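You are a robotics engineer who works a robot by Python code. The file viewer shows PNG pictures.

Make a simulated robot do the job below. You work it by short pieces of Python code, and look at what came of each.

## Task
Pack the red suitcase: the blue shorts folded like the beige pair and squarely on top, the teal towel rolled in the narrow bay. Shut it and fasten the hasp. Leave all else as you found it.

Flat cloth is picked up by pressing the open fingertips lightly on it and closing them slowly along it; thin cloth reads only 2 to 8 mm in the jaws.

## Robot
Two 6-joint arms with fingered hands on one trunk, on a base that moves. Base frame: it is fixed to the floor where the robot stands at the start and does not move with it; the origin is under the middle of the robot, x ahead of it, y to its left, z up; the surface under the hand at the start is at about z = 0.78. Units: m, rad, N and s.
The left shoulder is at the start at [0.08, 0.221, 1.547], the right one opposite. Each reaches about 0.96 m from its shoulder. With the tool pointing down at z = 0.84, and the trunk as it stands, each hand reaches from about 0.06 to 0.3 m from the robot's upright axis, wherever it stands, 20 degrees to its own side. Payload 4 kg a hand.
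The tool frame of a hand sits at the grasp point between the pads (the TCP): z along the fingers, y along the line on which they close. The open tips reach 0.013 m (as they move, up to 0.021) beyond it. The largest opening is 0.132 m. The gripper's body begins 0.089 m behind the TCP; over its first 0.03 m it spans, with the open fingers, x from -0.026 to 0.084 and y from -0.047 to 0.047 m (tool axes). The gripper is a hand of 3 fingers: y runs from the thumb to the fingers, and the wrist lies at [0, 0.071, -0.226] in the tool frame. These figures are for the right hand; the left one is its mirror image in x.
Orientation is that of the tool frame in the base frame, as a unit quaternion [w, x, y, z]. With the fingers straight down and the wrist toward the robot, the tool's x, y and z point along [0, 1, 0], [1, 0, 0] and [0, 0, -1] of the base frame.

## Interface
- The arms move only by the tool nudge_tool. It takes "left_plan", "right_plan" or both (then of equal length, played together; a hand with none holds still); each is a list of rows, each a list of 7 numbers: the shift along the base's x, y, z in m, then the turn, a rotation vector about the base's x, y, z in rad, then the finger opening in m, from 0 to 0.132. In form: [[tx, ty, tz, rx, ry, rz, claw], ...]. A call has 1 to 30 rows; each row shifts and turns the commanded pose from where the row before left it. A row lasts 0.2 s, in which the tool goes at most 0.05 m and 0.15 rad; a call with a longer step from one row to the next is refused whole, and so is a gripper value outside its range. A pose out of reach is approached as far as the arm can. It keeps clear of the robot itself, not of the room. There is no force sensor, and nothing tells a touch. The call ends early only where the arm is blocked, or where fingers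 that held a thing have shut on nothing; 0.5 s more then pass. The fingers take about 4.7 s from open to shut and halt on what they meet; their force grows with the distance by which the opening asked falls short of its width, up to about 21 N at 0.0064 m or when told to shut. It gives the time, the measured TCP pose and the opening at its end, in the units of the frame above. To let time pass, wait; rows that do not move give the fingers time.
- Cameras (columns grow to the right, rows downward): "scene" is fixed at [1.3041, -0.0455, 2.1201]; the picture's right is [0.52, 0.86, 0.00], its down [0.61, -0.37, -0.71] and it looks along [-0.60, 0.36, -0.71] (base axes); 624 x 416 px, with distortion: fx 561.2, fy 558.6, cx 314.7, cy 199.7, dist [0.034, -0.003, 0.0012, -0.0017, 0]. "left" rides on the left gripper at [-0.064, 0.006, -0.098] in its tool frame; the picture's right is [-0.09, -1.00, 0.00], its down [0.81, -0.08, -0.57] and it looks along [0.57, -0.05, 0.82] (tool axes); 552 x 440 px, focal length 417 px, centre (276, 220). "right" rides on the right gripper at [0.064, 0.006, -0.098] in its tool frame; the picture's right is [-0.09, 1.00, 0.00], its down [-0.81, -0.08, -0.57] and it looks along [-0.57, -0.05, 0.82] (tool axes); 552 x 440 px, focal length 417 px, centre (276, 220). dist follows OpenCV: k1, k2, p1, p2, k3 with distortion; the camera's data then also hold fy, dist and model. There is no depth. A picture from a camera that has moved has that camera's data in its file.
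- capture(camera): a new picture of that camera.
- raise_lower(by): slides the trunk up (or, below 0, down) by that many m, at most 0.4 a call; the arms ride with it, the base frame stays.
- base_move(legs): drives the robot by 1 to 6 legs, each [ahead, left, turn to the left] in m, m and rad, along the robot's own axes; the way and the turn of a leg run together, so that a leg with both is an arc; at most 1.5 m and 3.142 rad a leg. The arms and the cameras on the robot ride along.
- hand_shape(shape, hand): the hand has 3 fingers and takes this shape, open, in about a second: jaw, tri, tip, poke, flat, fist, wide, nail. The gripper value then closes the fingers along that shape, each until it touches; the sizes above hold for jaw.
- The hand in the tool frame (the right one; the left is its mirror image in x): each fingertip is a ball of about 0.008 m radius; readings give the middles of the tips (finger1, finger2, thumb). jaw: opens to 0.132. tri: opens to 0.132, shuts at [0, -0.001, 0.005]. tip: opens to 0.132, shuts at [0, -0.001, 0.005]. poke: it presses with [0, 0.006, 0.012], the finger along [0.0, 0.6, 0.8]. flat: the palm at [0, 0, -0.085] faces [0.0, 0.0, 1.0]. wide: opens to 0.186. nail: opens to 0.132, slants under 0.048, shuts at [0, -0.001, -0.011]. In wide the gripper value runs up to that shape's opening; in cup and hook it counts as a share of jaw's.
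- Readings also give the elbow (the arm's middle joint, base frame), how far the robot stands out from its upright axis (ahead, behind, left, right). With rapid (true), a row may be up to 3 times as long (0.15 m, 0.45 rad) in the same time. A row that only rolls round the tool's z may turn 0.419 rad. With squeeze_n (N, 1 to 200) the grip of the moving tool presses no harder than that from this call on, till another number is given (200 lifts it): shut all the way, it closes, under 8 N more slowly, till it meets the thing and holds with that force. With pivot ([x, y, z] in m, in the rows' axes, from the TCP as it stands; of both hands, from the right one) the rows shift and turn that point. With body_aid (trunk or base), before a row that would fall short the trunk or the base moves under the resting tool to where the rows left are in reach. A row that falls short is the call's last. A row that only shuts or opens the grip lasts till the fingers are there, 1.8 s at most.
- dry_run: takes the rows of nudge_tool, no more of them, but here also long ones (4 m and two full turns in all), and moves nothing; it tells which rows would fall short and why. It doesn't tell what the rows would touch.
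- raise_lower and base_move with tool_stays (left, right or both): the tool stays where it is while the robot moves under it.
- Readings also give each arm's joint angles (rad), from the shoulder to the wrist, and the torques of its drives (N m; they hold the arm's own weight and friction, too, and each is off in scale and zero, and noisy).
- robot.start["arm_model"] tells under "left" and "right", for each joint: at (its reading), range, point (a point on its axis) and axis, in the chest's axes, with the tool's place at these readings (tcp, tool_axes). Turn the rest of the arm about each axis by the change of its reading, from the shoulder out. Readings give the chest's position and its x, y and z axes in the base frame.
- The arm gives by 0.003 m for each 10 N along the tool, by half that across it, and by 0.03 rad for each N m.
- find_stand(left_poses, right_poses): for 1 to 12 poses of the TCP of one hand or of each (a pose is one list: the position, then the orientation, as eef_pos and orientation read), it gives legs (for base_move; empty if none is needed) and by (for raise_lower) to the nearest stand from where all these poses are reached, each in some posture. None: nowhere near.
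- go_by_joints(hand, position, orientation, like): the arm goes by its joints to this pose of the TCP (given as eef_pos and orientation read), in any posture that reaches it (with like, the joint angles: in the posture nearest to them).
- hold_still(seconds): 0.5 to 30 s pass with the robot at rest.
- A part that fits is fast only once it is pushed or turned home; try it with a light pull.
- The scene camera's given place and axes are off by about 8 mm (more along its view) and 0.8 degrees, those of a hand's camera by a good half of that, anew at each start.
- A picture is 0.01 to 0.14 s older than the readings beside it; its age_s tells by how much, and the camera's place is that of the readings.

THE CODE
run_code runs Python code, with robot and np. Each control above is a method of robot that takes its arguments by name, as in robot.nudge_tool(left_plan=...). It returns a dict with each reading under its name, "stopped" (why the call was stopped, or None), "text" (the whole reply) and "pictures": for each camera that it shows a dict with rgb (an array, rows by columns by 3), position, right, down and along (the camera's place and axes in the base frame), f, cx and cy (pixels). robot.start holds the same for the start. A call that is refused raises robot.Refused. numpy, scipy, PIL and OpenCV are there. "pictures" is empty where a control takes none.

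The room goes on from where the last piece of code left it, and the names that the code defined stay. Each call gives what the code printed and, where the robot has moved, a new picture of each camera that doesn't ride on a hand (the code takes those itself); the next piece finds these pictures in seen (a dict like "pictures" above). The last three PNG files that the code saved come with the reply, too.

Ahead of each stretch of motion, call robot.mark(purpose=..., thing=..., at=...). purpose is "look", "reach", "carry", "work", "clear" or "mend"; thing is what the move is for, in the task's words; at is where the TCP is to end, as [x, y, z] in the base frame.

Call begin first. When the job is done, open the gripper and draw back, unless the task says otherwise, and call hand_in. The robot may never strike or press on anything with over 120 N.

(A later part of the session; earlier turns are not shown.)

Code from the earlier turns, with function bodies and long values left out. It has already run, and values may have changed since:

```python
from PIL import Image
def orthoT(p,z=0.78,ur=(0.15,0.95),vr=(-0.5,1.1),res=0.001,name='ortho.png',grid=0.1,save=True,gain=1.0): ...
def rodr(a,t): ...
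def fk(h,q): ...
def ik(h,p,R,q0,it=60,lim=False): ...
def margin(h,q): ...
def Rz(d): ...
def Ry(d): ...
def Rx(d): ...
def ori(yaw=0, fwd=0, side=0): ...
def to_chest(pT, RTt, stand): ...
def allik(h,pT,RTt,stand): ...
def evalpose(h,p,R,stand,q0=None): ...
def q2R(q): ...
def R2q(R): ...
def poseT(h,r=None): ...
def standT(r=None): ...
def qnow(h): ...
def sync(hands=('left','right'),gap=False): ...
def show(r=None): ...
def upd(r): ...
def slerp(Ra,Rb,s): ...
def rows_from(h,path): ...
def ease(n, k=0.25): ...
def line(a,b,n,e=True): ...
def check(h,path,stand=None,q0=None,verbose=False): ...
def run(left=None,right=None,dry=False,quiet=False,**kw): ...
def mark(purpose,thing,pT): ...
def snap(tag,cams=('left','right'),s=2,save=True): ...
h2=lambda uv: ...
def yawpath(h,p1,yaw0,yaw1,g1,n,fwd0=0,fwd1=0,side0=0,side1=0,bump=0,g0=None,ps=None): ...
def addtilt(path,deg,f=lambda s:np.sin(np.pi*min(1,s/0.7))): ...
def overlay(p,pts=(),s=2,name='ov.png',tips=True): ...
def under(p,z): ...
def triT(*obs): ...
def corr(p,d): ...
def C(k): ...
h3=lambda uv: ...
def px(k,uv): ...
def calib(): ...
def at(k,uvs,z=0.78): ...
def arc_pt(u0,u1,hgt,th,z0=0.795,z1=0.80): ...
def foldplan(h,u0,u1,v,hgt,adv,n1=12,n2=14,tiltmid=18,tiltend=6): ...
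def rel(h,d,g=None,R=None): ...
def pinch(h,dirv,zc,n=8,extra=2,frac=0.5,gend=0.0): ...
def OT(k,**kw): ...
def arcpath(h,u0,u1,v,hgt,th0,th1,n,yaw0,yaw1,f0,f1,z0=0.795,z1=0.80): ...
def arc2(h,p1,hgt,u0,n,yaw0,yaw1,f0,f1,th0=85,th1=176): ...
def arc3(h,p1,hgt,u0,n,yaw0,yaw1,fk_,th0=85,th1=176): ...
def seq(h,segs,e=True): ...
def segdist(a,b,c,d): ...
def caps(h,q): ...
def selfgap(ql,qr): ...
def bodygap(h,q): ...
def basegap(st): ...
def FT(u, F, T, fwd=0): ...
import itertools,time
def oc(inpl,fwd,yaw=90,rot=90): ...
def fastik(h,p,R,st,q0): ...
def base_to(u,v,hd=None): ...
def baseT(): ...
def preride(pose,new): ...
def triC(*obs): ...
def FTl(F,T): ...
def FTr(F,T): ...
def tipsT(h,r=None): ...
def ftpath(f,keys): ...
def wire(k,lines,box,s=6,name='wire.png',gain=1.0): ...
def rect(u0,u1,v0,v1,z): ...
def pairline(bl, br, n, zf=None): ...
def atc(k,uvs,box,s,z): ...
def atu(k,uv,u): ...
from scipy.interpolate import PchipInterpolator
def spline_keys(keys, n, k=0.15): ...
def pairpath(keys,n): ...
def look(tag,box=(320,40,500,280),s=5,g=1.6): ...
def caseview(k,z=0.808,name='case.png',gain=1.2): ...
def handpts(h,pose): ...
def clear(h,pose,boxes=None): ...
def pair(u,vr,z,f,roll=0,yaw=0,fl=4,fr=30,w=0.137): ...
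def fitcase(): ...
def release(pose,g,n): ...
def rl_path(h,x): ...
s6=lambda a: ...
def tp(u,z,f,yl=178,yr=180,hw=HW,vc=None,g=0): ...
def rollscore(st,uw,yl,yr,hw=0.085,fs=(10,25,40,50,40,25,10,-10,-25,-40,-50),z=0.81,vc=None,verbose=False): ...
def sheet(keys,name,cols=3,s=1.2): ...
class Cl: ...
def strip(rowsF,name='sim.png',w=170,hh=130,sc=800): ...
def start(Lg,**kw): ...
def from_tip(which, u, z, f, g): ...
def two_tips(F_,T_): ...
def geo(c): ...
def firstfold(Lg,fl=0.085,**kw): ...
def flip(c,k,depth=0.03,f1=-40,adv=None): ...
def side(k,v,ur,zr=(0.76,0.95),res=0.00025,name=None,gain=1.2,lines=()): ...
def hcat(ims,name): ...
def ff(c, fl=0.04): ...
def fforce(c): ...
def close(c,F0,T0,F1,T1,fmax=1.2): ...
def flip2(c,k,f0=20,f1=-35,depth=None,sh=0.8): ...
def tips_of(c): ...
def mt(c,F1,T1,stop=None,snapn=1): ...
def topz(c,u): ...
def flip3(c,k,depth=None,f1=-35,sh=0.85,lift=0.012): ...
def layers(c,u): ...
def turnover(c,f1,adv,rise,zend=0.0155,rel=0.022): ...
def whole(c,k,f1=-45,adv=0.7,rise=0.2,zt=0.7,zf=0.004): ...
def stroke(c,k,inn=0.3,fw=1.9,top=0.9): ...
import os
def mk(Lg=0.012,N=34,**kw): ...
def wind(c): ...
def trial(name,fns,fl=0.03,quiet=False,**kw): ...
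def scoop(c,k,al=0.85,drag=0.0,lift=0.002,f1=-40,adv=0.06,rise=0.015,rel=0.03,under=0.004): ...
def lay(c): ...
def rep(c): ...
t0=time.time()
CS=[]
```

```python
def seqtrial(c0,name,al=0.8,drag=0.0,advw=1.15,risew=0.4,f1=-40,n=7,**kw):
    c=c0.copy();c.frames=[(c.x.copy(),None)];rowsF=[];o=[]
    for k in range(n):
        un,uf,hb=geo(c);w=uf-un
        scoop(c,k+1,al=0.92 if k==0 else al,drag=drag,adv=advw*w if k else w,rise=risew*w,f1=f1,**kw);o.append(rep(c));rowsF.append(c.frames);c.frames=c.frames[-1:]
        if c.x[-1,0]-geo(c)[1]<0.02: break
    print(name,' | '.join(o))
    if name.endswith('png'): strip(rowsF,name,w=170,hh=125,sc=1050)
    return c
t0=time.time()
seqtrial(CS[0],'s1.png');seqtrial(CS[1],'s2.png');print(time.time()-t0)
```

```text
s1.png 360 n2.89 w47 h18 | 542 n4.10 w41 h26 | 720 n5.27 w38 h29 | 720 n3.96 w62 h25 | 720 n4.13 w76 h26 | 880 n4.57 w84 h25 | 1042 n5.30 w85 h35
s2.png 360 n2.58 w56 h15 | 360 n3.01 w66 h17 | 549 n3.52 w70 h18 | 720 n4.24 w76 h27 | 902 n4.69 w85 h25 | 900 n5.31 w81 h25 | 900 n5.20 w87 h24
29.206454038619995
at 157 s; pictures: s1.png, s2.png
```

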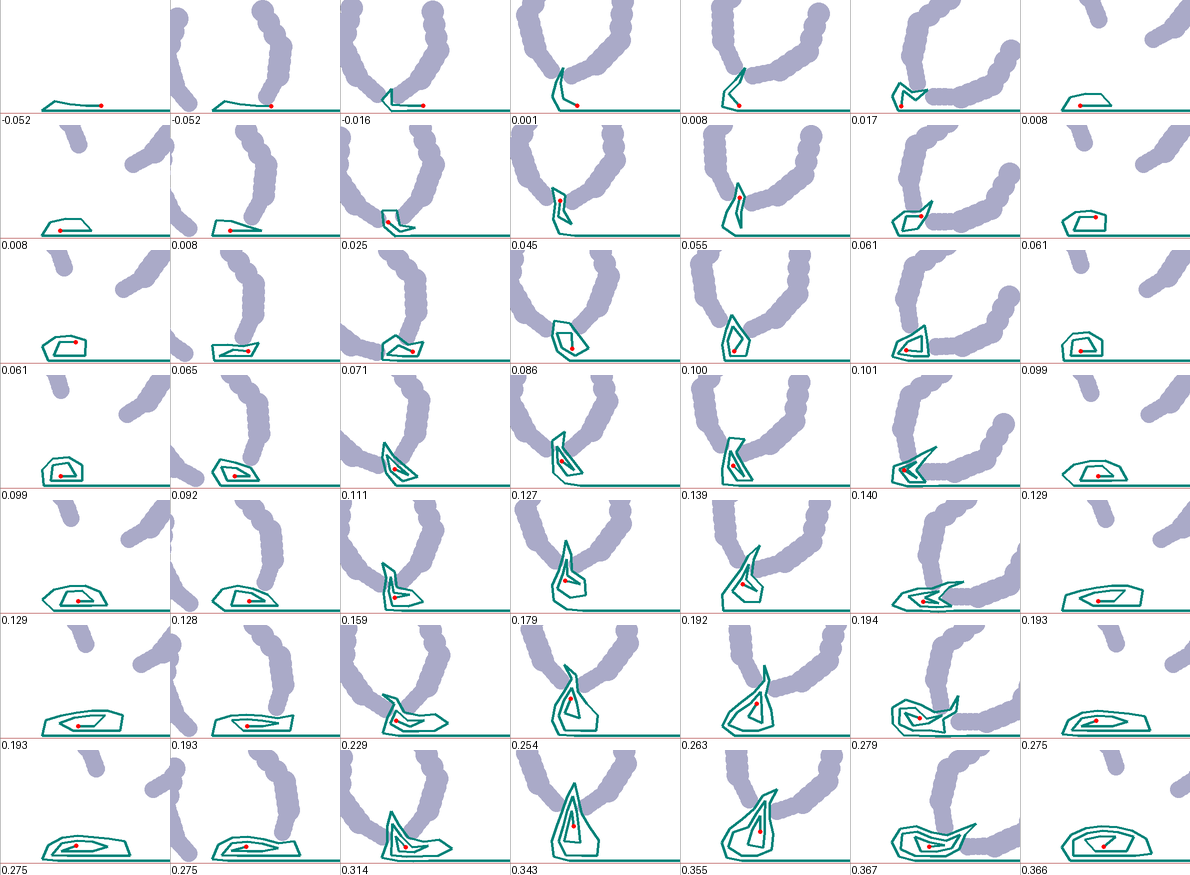

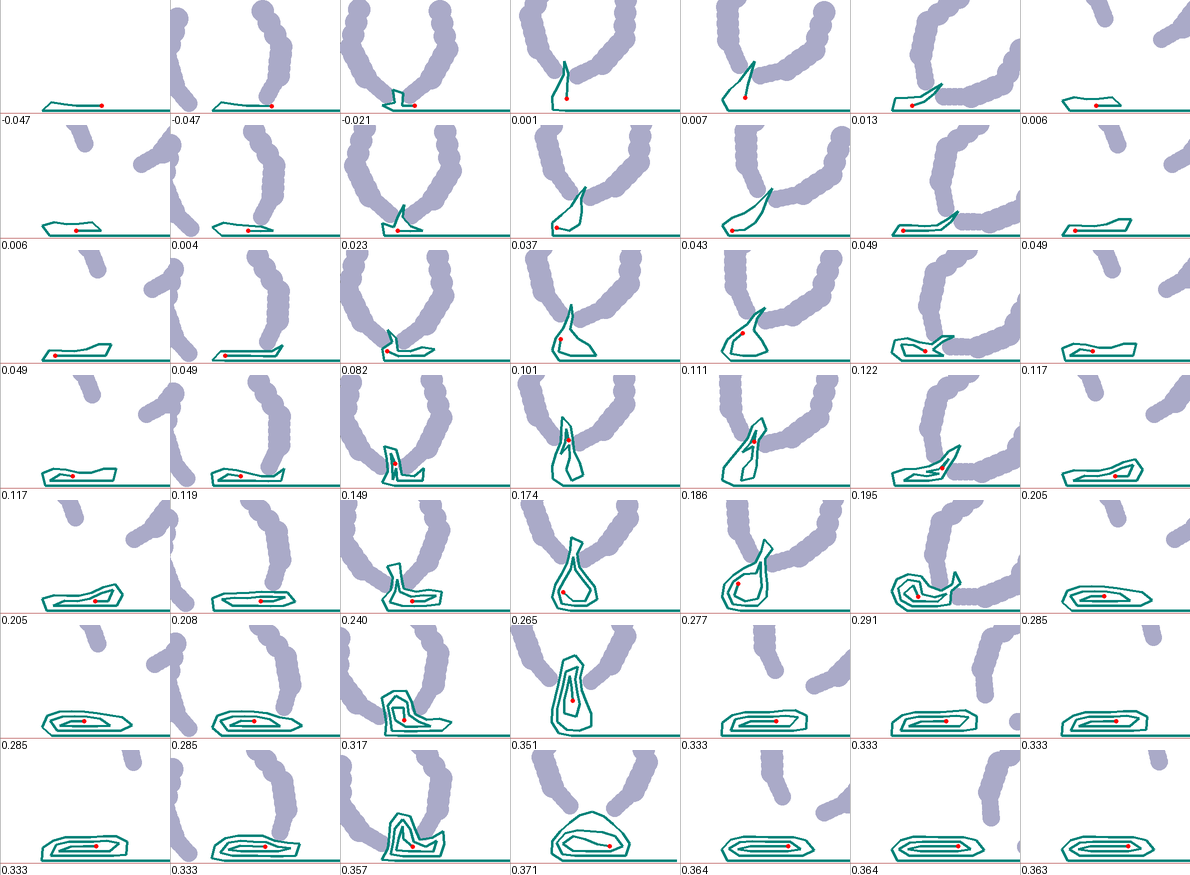

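```python
def pinmove(c,keys,i0=2,vmax=0.002):
    for b in keys:
        a=np.array(c.hp);b=np.array(b,float);n=int(max(3,np.abs(a[:2]-b[:2]).max()/vmax,abs(a[2]-b[2])/2.5))
        for i in range(n):
            p=a+(b-a)*(i+1)/n;an=np.radians(p[2]);zt=np.array([np.sin(an),-np.cos(an)]);o=i0*c.l-0.027
            c.step(c.digits(*p),[(i0-1,p[:2]+zt*(o-c.l)),(i0,p[:2]+zt*o)])
        c.hp=b;c.frames.append((c.x.copy(),c.S))
def H2(p,hw,yl=168,yr=180,vc=None): return tp(p[0],0.78+p[1],p[2],yl,yr,hw,vc,p[3])
ZE=from_tip('t',0,0.017,-35,0.009)[1];print(ZE)
FK=[(0.575,0.151,8),(0.495,0.118,6),(0.425,0.082,3),(0.384,0.052,0),(0.388,0.042,-15),(0.401,0.033,-28),(0.412,ZE,-35)]
e=(0.412,ZE,-35,0.009);tb=Cl.digits(*e)[0][13]
RELK=[from_tip('t',tb[0]+0.032,0.017,-35,0.04),from_tip('t',tb[0]+0.045,0.06,-15,0.055)]
print(np.round(RELK,3))
rowsF=[];CS=[]
for kw in (dict(N=34,Lg=0.013),dict(N=34,Lg=0.018),dict(N=45,Lg=0.015)):
    c=Cl(Ltot=0.497,mu_c=0.6,mu_t=0.6,**kw);c.kf=500.;c.kc=6000.;s_=np.arange(c.N)*c.l-0.027;top=0.2
    c.x=np.array([(0.552,top-a) if a<top-0.0023 else (0.552+a-top+0.0023,0.0023) for a in s_]);c.hp=(0.552,top,0,0.006)
    i0=2 if c.N<40 else 3
    pinmove(c,[(*FK[0],0.006)],i0);c.frames=[];pinmove(c,[(*k,0.006) for k in FK[1:]],i0);c.frames=c.frames[2:];c.move(RELK);c.rest();rowsF.append(c.frames);CS.append(c);print(kw,rep(c),np.round(geo(c),3),c.x[-1])
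strip(rowsF,'s1.png',w=170,hh=125,sc=1050)
VC=0.182
K_=spline_keys([(u,z,0,f) for u,z,f in FK],22)
L=[];R=[]
for i,(u,z,_,f) in enumerate(K_):
    s=min(1,(i+1)/10);a,b=H2((u,z,f,0),0.1143+0.0014*s,170,180,0.1808+0.0012*s);L.append(a);R.append(b)
print(np.round(K_[:,[0,1,3]],3).tolist())
ql=check('left',L);qr=check('right',R);print(min(bodygap('right',q) for q in qr),[clear(h,p[-1]) for h,p in (('left',L),('right',R))]);run(L,R,dry=True);
```

```text
0.02785588965368854
[[  0.431   0.037 -35.      0.04 ]
 [  0.432   0.074 -15.      0.055]]
{'N': 34, 'Lg': 0.013} 180 n2.04 w72 h10 [0.403 0.475 0.011] [0.8248 0.0022]
{'N': 34, 'Lg': 0.018} 180 n2.13 w58 h17 [0.394 0.452 0.017] [0.8251 0.0022]
{'N': 45, 'Lg': 0.015} 180 n2.13 w60 h13 [0.396 0.456 0.014] [0.8249 0.0022]
[[0.571, 0.15, 7.939], [0.564, 0.147, 7.805], [0.553, 0.143, 7.581], [0.541, 0.138, 7.303], [0.529, 0.133, 6.997], [0.517, 0.128, 6.666], [0.505, 0.123, 6.314], [0.493, 0.117, 5.944], [0.481, 0.112, 5.543], [0.47, 0.106, 5.102], [0.458, 0.1, 4.621], [0.446, 0.094, 4.102], [0.435, 0.088, 3.544], [0.424, 0.081, 2.95], [0.411, 0.075, 2.49], [0.398, 0.068, 2.029], [0.387, 0.06, 1.21], [0.384, 0.05, -1.444], [0.391, 0.039, -19.285], [0.401, 0.033, -28.256], [0.408, 0.029, -33.018], [0.412, 0.028, -35.0]]
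left worst margin (rad,row,joint) (np.float64(0.19), 21, 5) max joint step 0.31 end q [-0.04 -0.03  1.72  0.13 -1.63  2.81]
right worst margin (rad,row,joint) (np.float64(0.38), 21, 4) max joint step 0.33 end q [-0.55 -0.05  1.74 -0.06 -1.63 -2.36]
0.016 [(np.float64(0.009), 'table'), (np.float64(0.009), 'table')]
left rows 22 max step 0.0153 0.311
right rows 22 max step 0.0153 0.311
every row is in reach
left fingertips at the last pose, as now bent (base frame): [[0.28, 0.427, 0.806], [0.285, 0.404, 0.809], [0.296, 0.417, 0.803]]
right fingertips at the last pose, as now bent (base frame): [[0.36, 0.183, 0.81], [0.353, 0.206, 0.81], [0.372, 0.2, 0.802]]
at 157 s; pictures: scene, s1.png
```

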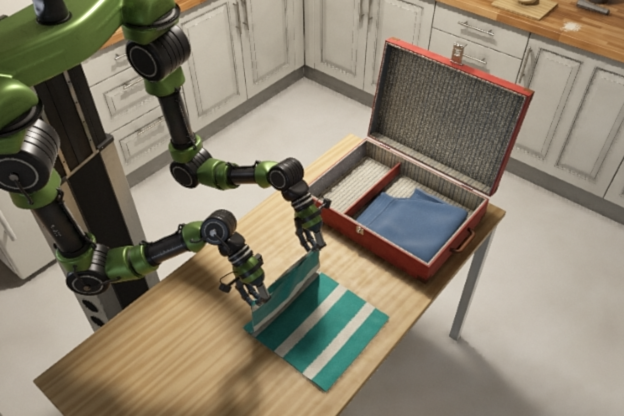

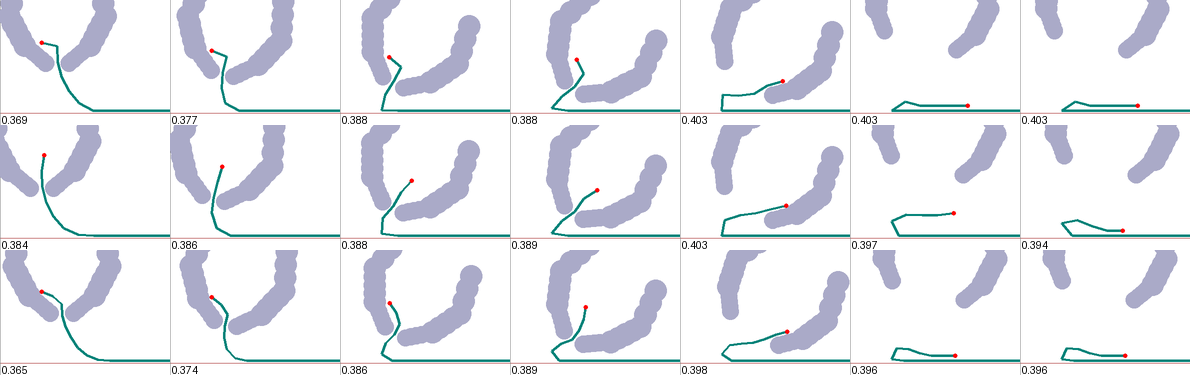

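```python
def flow(keys,vp=0.016,vr=6.0,vg=0.0052,k=0.15,nmin=1):
    # keys: (u,z,f,g,hw,...) ; paced by travel, tilt and opening
    K=np.array(keys,float);D=np.diff(K,axis=0)
    t=np.maximum.reduce([np.sqrt(D[:,0]**2+D[:,1]**2+D[:,4]**2)/vp,np.abs(D[:,2])/vr,np.abs(D[:,3])/vg,np.full(len(D),0.5)])
    T_=np.r_[0,np.cumsum(t)];n=max(nmin,int(np.ceil(T_[-1]/(1-k))));return PchipInterpolator(T_/T_[-1],K)(ease(n,k))
def both(K_,yl=168,yr=180,vc=None):
    L=[];R=[]
    for k_ in K_:
        a,b=H2(k_[:4],k_[4],k_[5] if len(k_)>5 else yl,yr,k_[6] if len(k_)>6 else vc);L.append(a);R.append(b)
    return L,R
def chk(L,R):
    ql=check('left',L);qr=check('right',R)
    print('rows',len(L),'body',min(bodygap('right',q) for q in qr[::2]),'self',min(selfgap(a,b)[0] for a,b in zip(ql[::3],qr[::3])),'clear',min(clear('left',p)[0] for p in L),min(clear('right',p)[0] for p in R),
          'step',[round(float(np.abs(np.array(rows_from(h,P_))[:,s]).max()),3) for h,P_ in (('left',L),) for s in (slice(0,3),slice(3,6))])
keys=[(0.575,0.151,8,0,0.1143,170,0.1808),(0.495,0.118,6,0,0.115,170,0.1815),(0.425,0.082,3,0,0.1157,170,0.182),(0.383,0.052,0,0,0.1157,170,0.182),(0.386,0.042,-15,0,0.1157,170,0.182),(0.398,0.033,-28,0,0.1157,170,0.182),(0.409,ZE,-35,0,0.1157,170,0.182)]
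K_=flow(keys,vp=0.018);L,R=both(K_);chk(L,R)
mark('work','teal towel',[0.409,VC,0.78+ZE])
run(L,R)
snap('u3',cams=('left','right','scene'),save=False)
wire('u3s',[],(160,190,400,400),s=5,name='w.png',gain=1.2)
sheet(['u3l','u3r'],'a.png',cols=2,s=1.5)
```

```text
left worst margin (rad,row,joint) (np.float64(0.19), 21, 5) max joint step 0.12 end q [-0.04 -0.04  1.73  0.13 -1.63  2.81]
right worst margin (rad,row,joint) (np.float64(0.37), 21, 4) max joint step 0.12 end q [-0.55 -0.06  1.75 -0.06 -1.63 -2.35]
rows 22 body 0.016 self 0.104 clear 0.009 0.009 step [0.016, 0.107]
t 161.6 stopped None stand [ 0.101  0.004 13.97   1.409]
left [0.4083 0.2978 0.807 ] err [-0.0007  0.0001 -0.0009] rot [ 0.002  0.003 -0.001] gap 0.0076 tips [[-0.0116, 0.0088, 0.0039], [0.0121, 0.0088, 0.0038], [-0.0004, -0.0053, -0.0002]]
    q [-0.045, -0.047, 0.0, 1.726, 0.124, -1.625, 2.813] tau [-0.19, 8.55, 0.22, 6.69, -0.59, -0.01, -0.06]
right [0.4091 0.0664 0.8076] err [ 0.0001  0.0001 -0.0003] rot [ 0.001 -0.004 -0.003] gap 0.0106 tips [[0.0117, 0.011, 0.004], [-0.0122, 0.0103, 0.0048], [0.0003, -0.0059, 0.0004]]
    q [-0.557, -0.065, 0.0, 1.751, -0.065, -1.62, -2.344] tau [-0.34, 5.55, 1.68, 7.79, 0.13, -0.61, -0.27]
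at 162 s; pictures: scene, w.png, a.png
```

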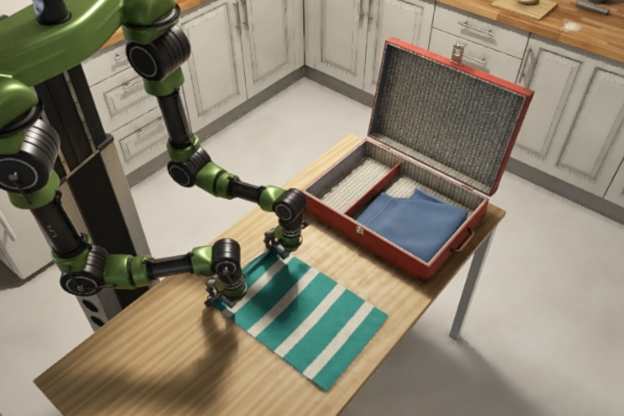

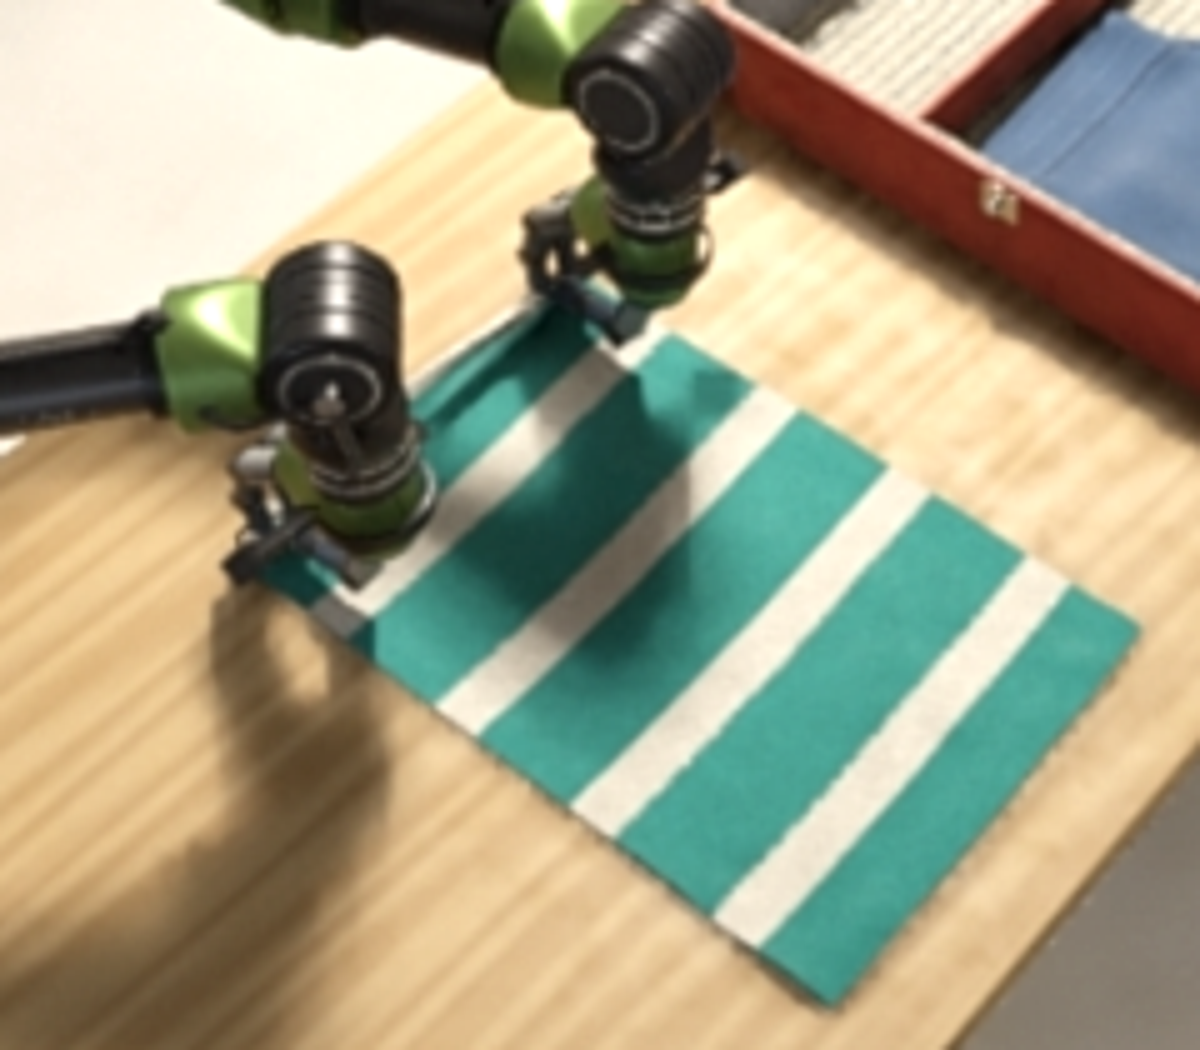

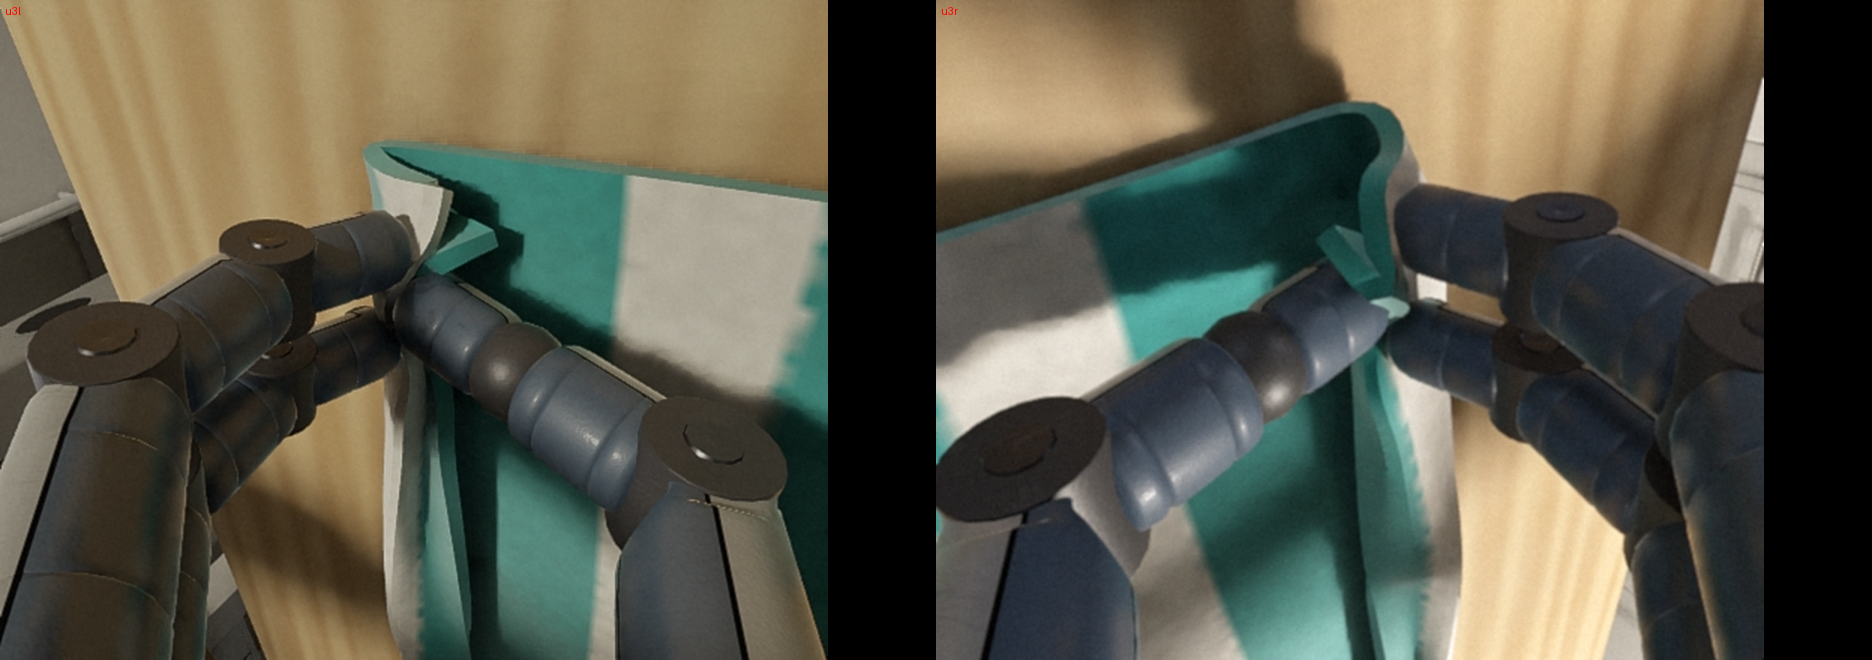

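```python
def orth(k,z,ur,vr,res=0.0004,gain=1.3,grid=0.02): return OT(k,z=z,ur=ur,vr=vr,res=res,save=False,grid=grid,gain=gain)
def vcat(ims,name):
    S_=Image.new('RGB',(max(i.width for i in ims),sum(i.height for i in ims)));y=0
    for i in ims: S_.paste(i,(0,y));y+=i.height
    S_.save(name)
vcat([orth(k,z,(0.35,0.49),(0.0,0.36),res=0.0003) for k,z in (('u3l',0.785),('u3r',0.785),('u3s',0.785))],'o.png')
vcat([orth(k,z,(0.36,0.45),(0.0,0.36),res=0.0003,gain=1.6) for k,z in (('u3l',0.80),('u3r',0.80),('u3s',0.80))],'o2.png')
hcat([side('u3l',0.326,(0.36,0.46),zr=(0.77,0.84),res=0.00015),side('u3r',0.042,(0.36,0.46),zr=(0.77,0.84),res=0.00015,gain=1.6)],'a.png')
```

```text
at 162 s; pictures: o.png, o2.png, a.png
```

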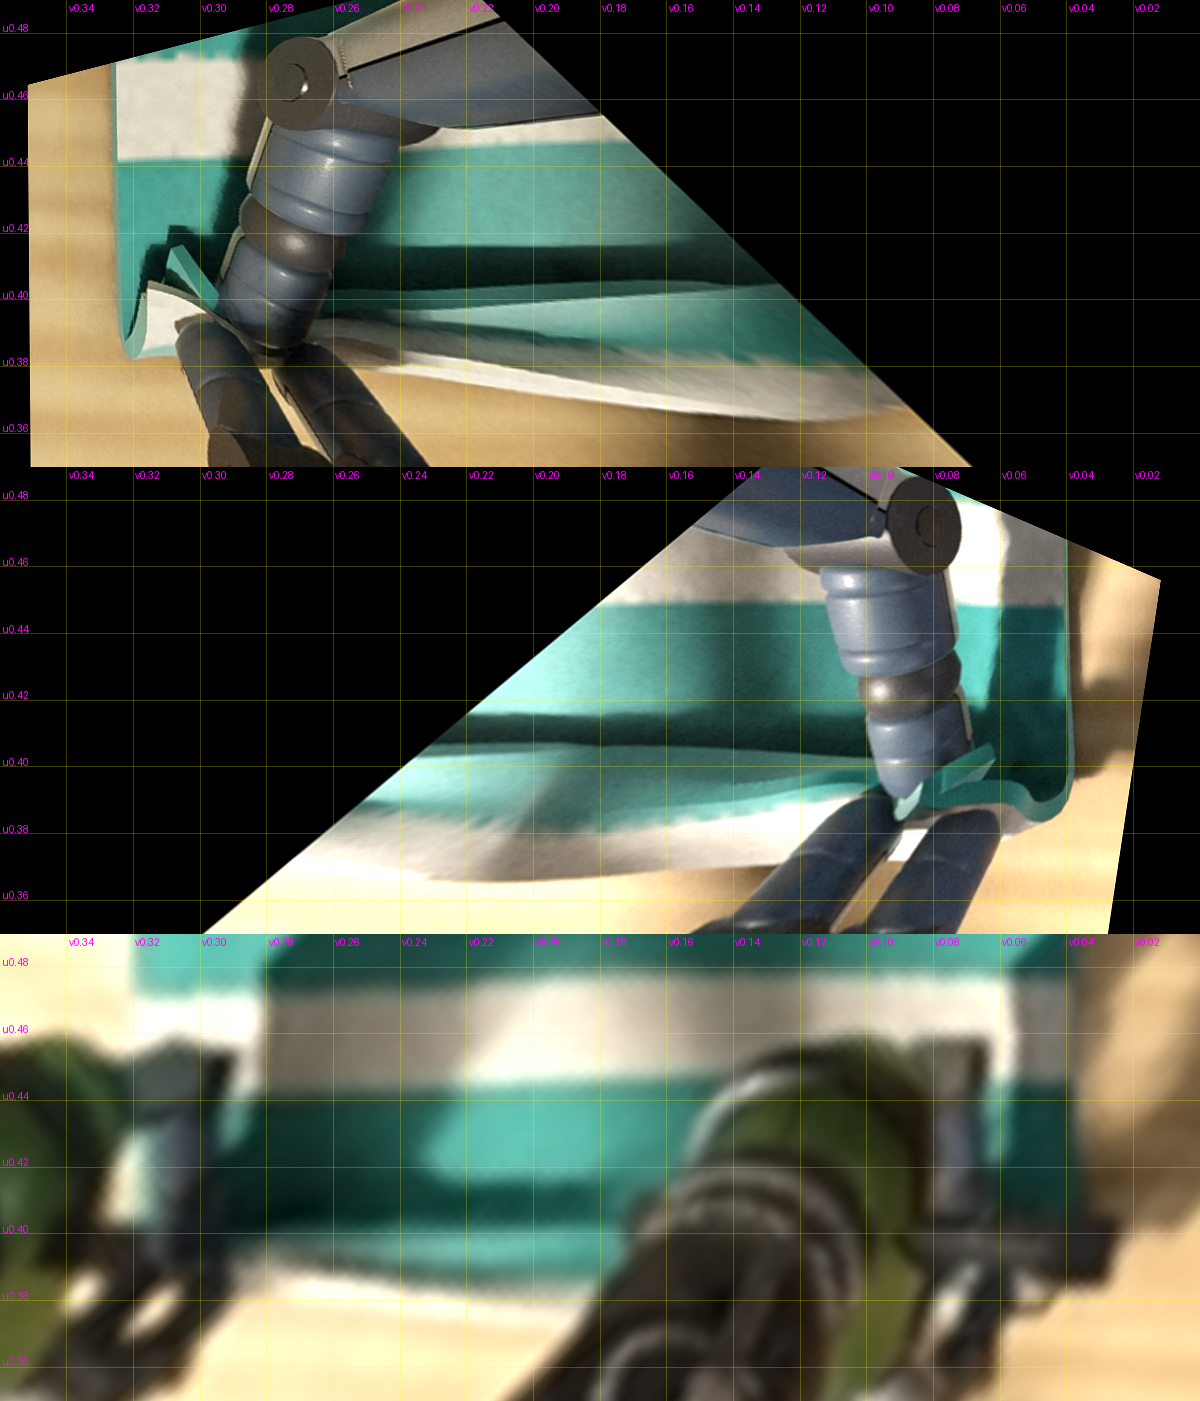

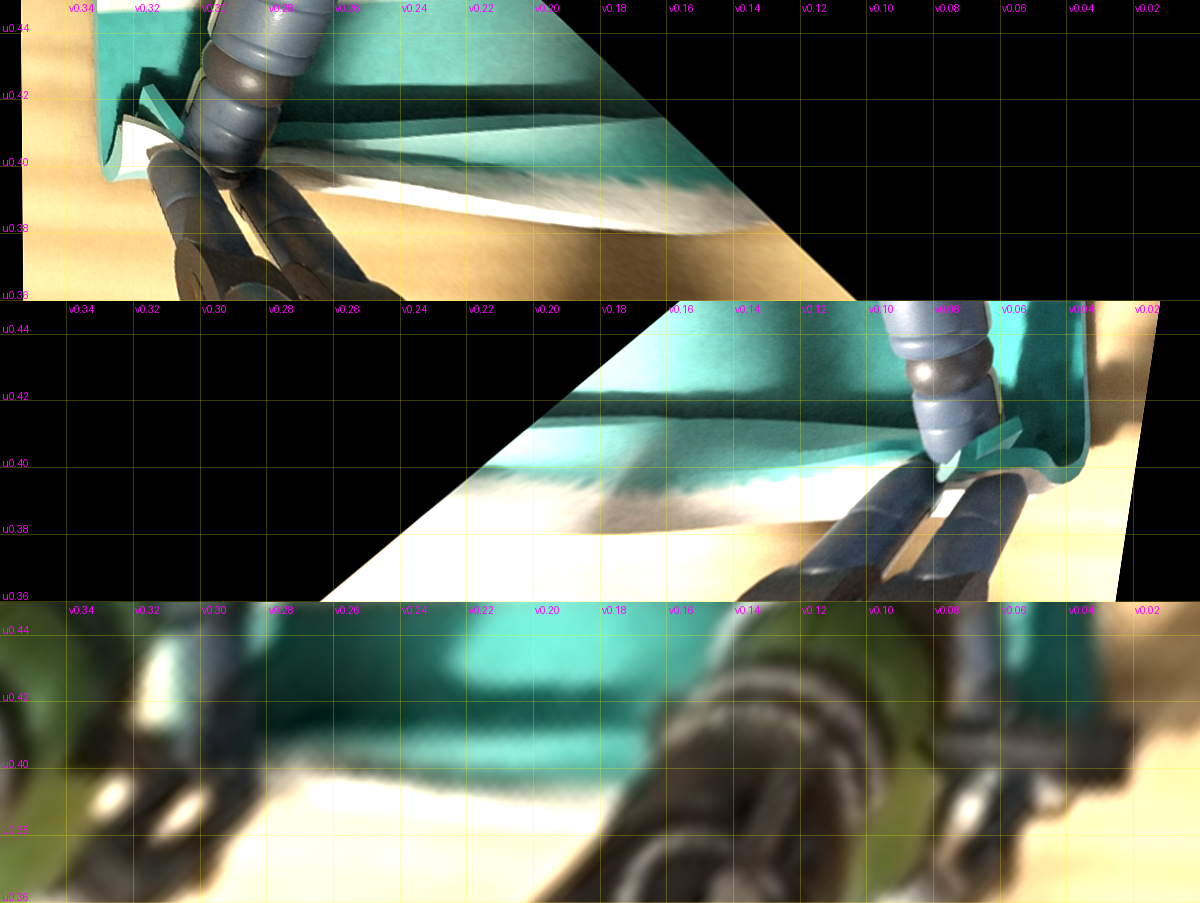

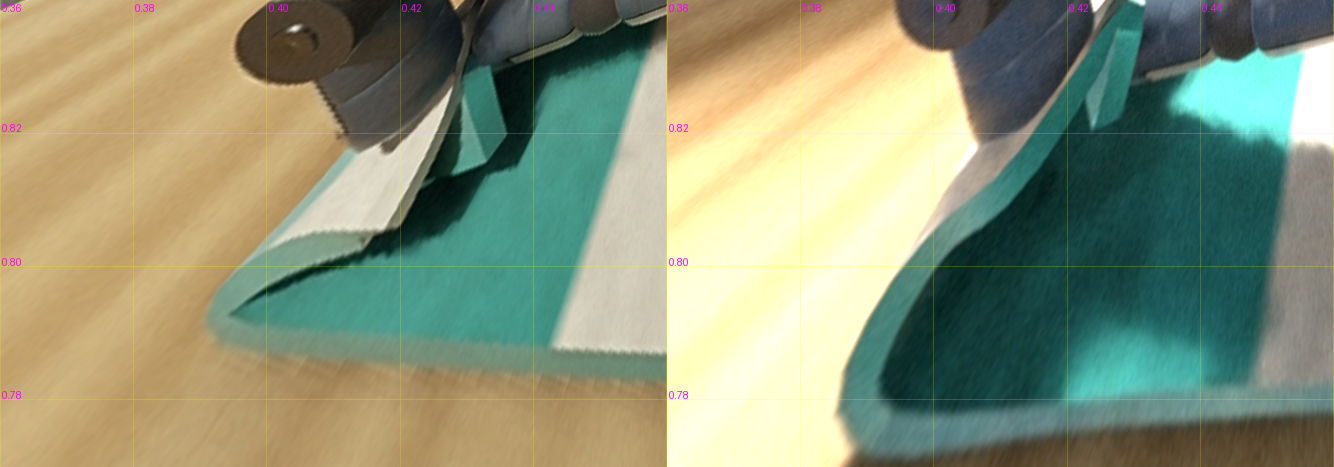

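```python
e=(0.423,ZE-0.0005,-35,0.009);tb=Cl.digits(*e)[0][13];print(tb)
k1=from_tip('t',tb[0]+0.036,0.017,-33,0.042);k2=from_tip('t',tb[0]+0.04,0.042,-15,0.056);k3=from_tip('t',0.46,0.06,3,0.062)
K1=flow([(0.409,ZE,-35,0,0.1157,170),(0.423,ZE-0.0005,-35,0,0.1157,170)],vp=0.006,k=0.25)
K2=flow([(0.423,ZE-0.0005,-35,0.011,0.1157,170),(*k1,0.1157,170),(*k2,0.113,169),(*k3,0.106,168)],vp=0.012,k=0.1)
K2[0,3]=max(K2[0,3],0.0135)
K_=np.vstack([K1,K2]);print(np.round(K_[:,:4],4).tolist())
L,R=both(K_);chk(L,R)
mark('work','teal towel',[0.423,VC,0.78+ZE])
run(L,R)
snap('u4',cams=('left','right','scene'),save=False)
wire('u4s',[],(160,190,400,400),s=5,name='w.png',gain=1.2)
sheet(['u4l','u4r'],'a.png',cols=2,s=1.5)
vcat([orth(k,z,(0.35,0.49),(0.0,0.36),res=0.0003) for k,z in (('u4l',0.79),('u4r',0.79),('u4s',0.79))],'o.png')
```

```text
[0.4307 0.0165]
[[0.4118, 0.0278, -35.0, 0.0], [0.416, 0.0276, -35.0, 0.0], [0.4202, 0.0275, -35.0, 0.0], [0.423, 0.0274, -35.0, 0.0], [0.4265, 0.0274, -34.9889, 0.0136], [0.4324, 0.028, -34.9004, 0.0186], [0.437, 0.029, -34.7197, 0.0235], [0.4405, 0.0304, -34.4424, 0.0283], [0.4429, 0.0322, -34.0641, 0.033], [0.4443, 0.0343, -33.5802, 0.0376], [0.4448, 0.0366, -32.9851, 0.0421], [0.4437, 0.0415, -29.7165, 0.0469], [0.4411, 0.0487, -23.2819, 0.0515], [0.4378, 0.0548, -16.4222, 0.0553], [0.4342, 0.0579, -10.826, 0.0579], [0.4295, 0.0605, -5.3114, 0.06], [0.4239, 0.0621, 0.2033, 0.0616], [0.4208, 0.0625, 3.0, 0.062]]
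left worst margin (rad,row,joint) (np.float64(0.18), 10, 5) max joint step 0.11 end q [ 0.05 -0.41  2.14  0.37 -1.08  2.57]
right worst margin (rad,row,joint) (np.float64(0.38), 10, 4) max joint step 0.11 end q [-0.94 -0.24  2.01 -0.68 -1.46 -2.  ]
rows 18 body 0.015 self 0.102 clear 0.006 0.006 step [0.007, 0.114]
t 166.2 stopped None stand [ 0.099  0.004 13.975  1.409]
left [0.4204 0.2882 0.8415] err [-0.0005  0.0002 -0.001 ] rot [-0.006  0.001  0.   ] gap 0.0604 tips [[-0.0114, 0.0378, 0.0047], [0.0118, 0.0383, 0.005], [0.0002, -0.0386, 0.0037]]
    q [0.054, -0.419, 0.0, 2.135, 0.384, -1.063, 2.559] tau [-0.66, 2.07, 0.39, 7.28, 0.18, 0.48, -0.07]
right [0.42   0.0755 0.8422] err [-0.0008 -0.0005 -0.0003] rot [ 0.003  0.    -0.005] gap 0.0607 tips [[0.0116, 0.039, 0.0048], [-0.0117, 0.0383, 0.0055], [0.0006, -0.0392, 0.0041]]
    q [-0.944, -0.25, 0.0, 2.011, -0.691, -1.459, -1.976] tau [-0.84, 1.81, 1.78, 8.37, -0.2, 0.06, -0.04]
at 166 s; pictures: scene, w.png, a.png, o.png
```

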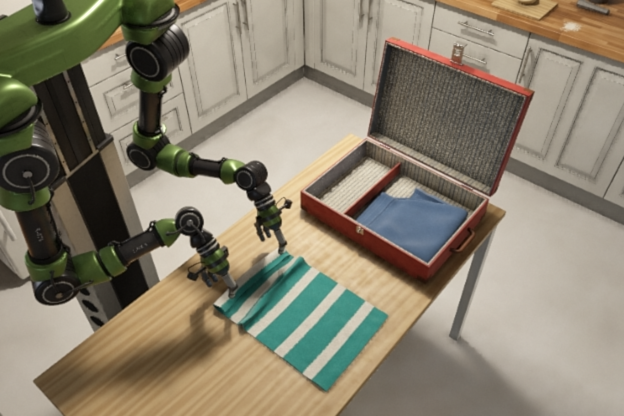

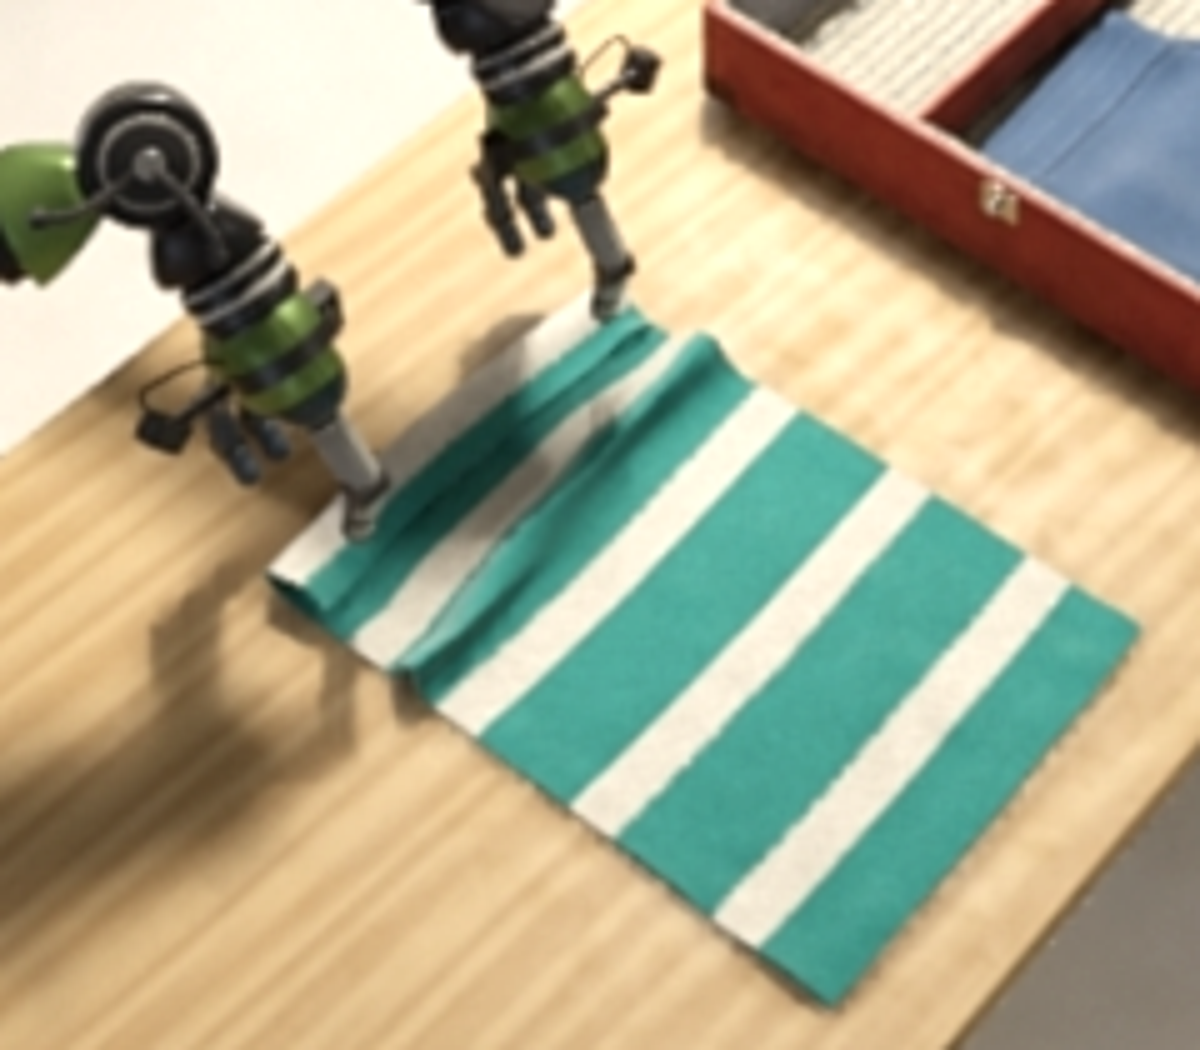

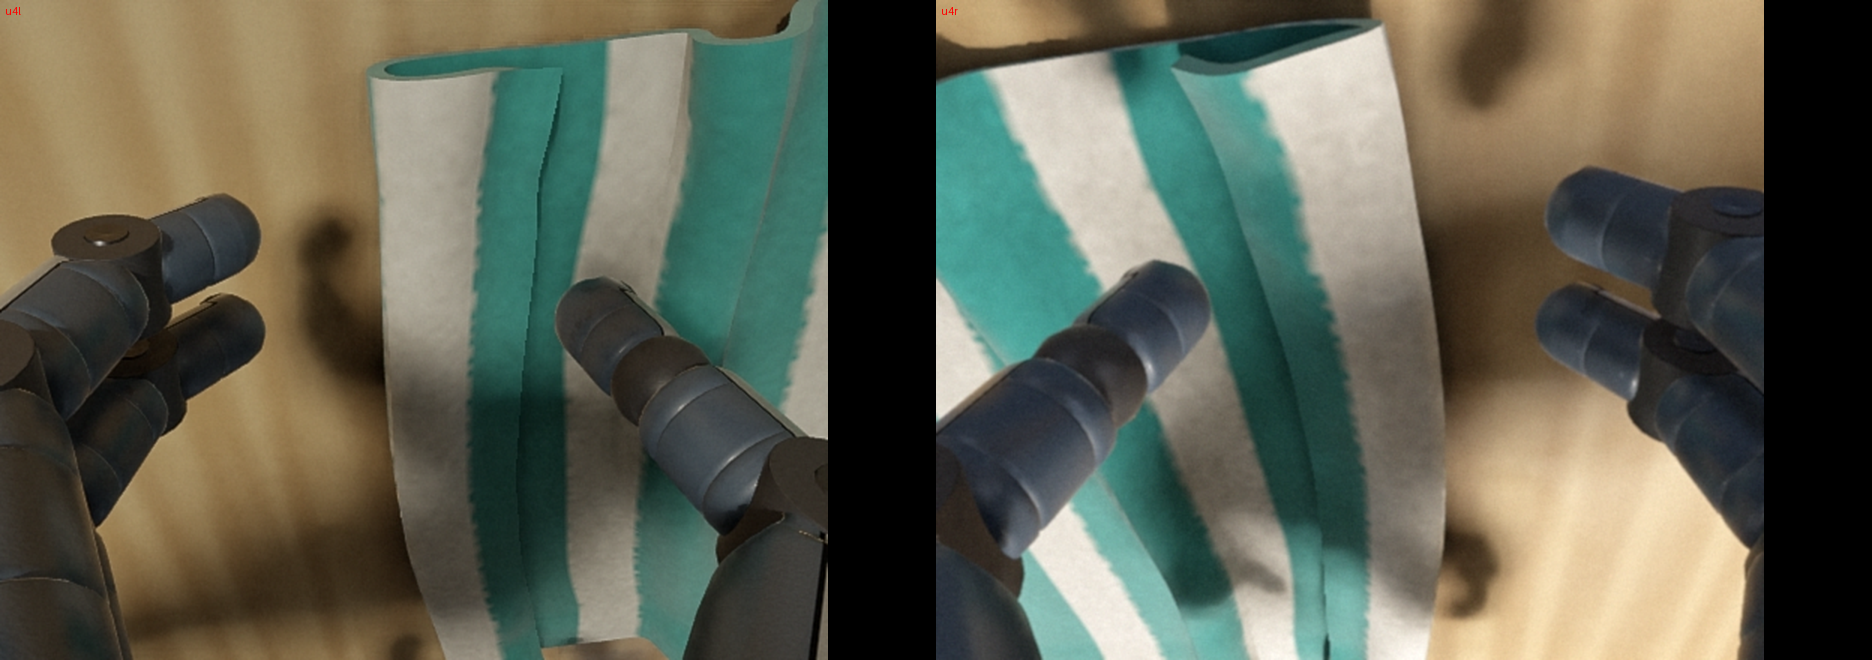

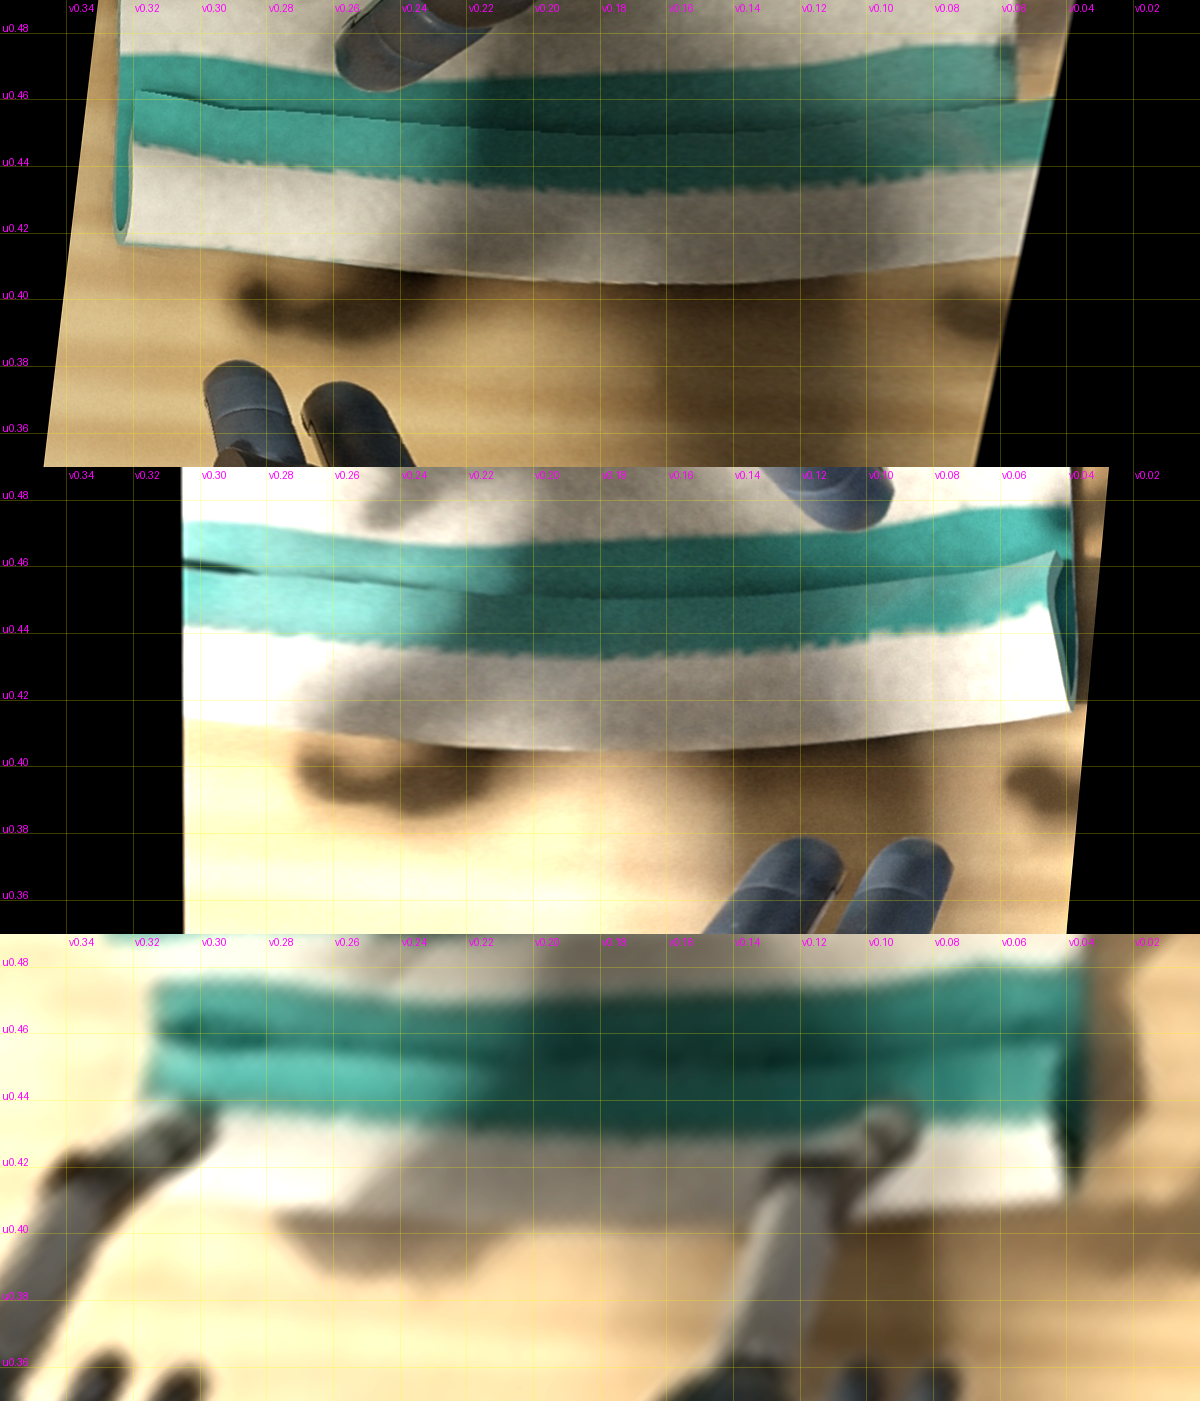

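```python
def flapstate(w,**kw):
    c=Cl(Ltot=0.497,**kw);c.kf=500.;c.kc=6000.;s_=np.arange(c.N)*c.l;r=0.006;top=w-r-c.t/2+0.002;x=[]
    for a in s_:
        if a<top: x.append((w-a,c.t/2+2*r))
        elif a<top+np.pi*r: b=(a-top)/r;x.append((w-top-r*np.sin(b),c.t/2+r+r*np.cos(b)))
        else: x.append((w-top+a-top-np.pi*r,c.t/2))
    c.x=np.array(x);c.hp=(0,0.2,0,0.05);c.rest(30);return c
def turn2(c,f1,adv,rise,zend=0.021,rel=0.03,back=0.0):
    u,z,f,g=c.hp
    if back: c.move([(u-back,z+0.003,f,g)],vmax=0.003,snapn=0);u,z,f,g=c.hp
    tb=tips_of(c)[1];e=from_tip('t',tb[0]+adv,zend,f1,g);ks=[]
    for s in (0.25,0.5,0.75,1): ks.append((u+(e[0]-u)*s,z+(e[1]-z)*s+rise*np.sin(np.pi*s),f+(f1-f)*s,g))
    c.move(ks[:1],snapn=0,vmax=0.002);c.move(ks[1:],vmax=0.002);tb=tips_of(c)[1]
    c.move([from_tip('t',tb[0]+rel,tb[1]+0.002,f1,g+0.028),from_tip('t',tb[0]+rel+0.006,0.06,f1*0.5,g+0.04)],snapn=0,vmax=0.002);c.rest(12)
def grip2(c,inset=0.007,drag=0.008,lift=0.002,under=0.004):
    un,uf,hb=geo(c);w=uf-un;uT=uf-inset;stack=c.t*max(layers(c,min(uT,uf-0.006)),layers(c,uT-0.012))
    T0=np.array((uT,stack+0.0072));F0=(un-0.02,0.009)
    a=two_tips(F0,T0);up=(a[0],a[1]+0.025,a[2],a[3]);c.hp=up;c.S=c.digits(*up);c.move([a],vmax=0.003,snapn=0)
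    mt(c,(un+under-drag*0.5,0.009),T0+[-drag*0.5,0],snapn=0);T0=T0+[-drag,0]
    mt(c,T0+[-0.02,lift],T0+[0,0.001],stop=3.5)
t0=time.time()
CS=[flapstate(0.046,**kw) for kw in (dict(N=34,Lg=0.013,t=0.0048,mu_c=0.8,mu_t=0.4),dict(N=42,Lg=0.014,t=0.0048,mu_c=0.5,mu_t=0.5),dict(N=56,Lg=0.013,t=0.0048,mu_c=0.8,mu_t=0.6))]
print([rep(c) for c in CS]);rowsF=[]
for c0 in CS:
    F_=[]
    for inset,drag,lift,under in [(0.007,0.008,0.002,0.004),(0.007,0.008,-0.006,0.004),(0.007,0.008,0.008,0.0),(0.014,0.008,0.002,0.0),(0.0,0.008,0.002,0.004),(0.007,0.0,0.002,0.004),(0.007,0.018,0.002,0.004),(0.007,0.008,0.002,-0.005)]:
        c=c0.copy();grip2(c,inset,drag,lift,under);F_.append(c.frames[-1])
    rowsF.append(F_)
strip(rowsF,'s1.png',w=200,hh=130,sc=1700);print(time.time()-t0)
```

```text
['180 n2.12 w44 h13', '180 n2.06 w46 h12', '180 n2.19 w43 h13']
11.743557453155518
at 166 s; pictures: s1.png
```

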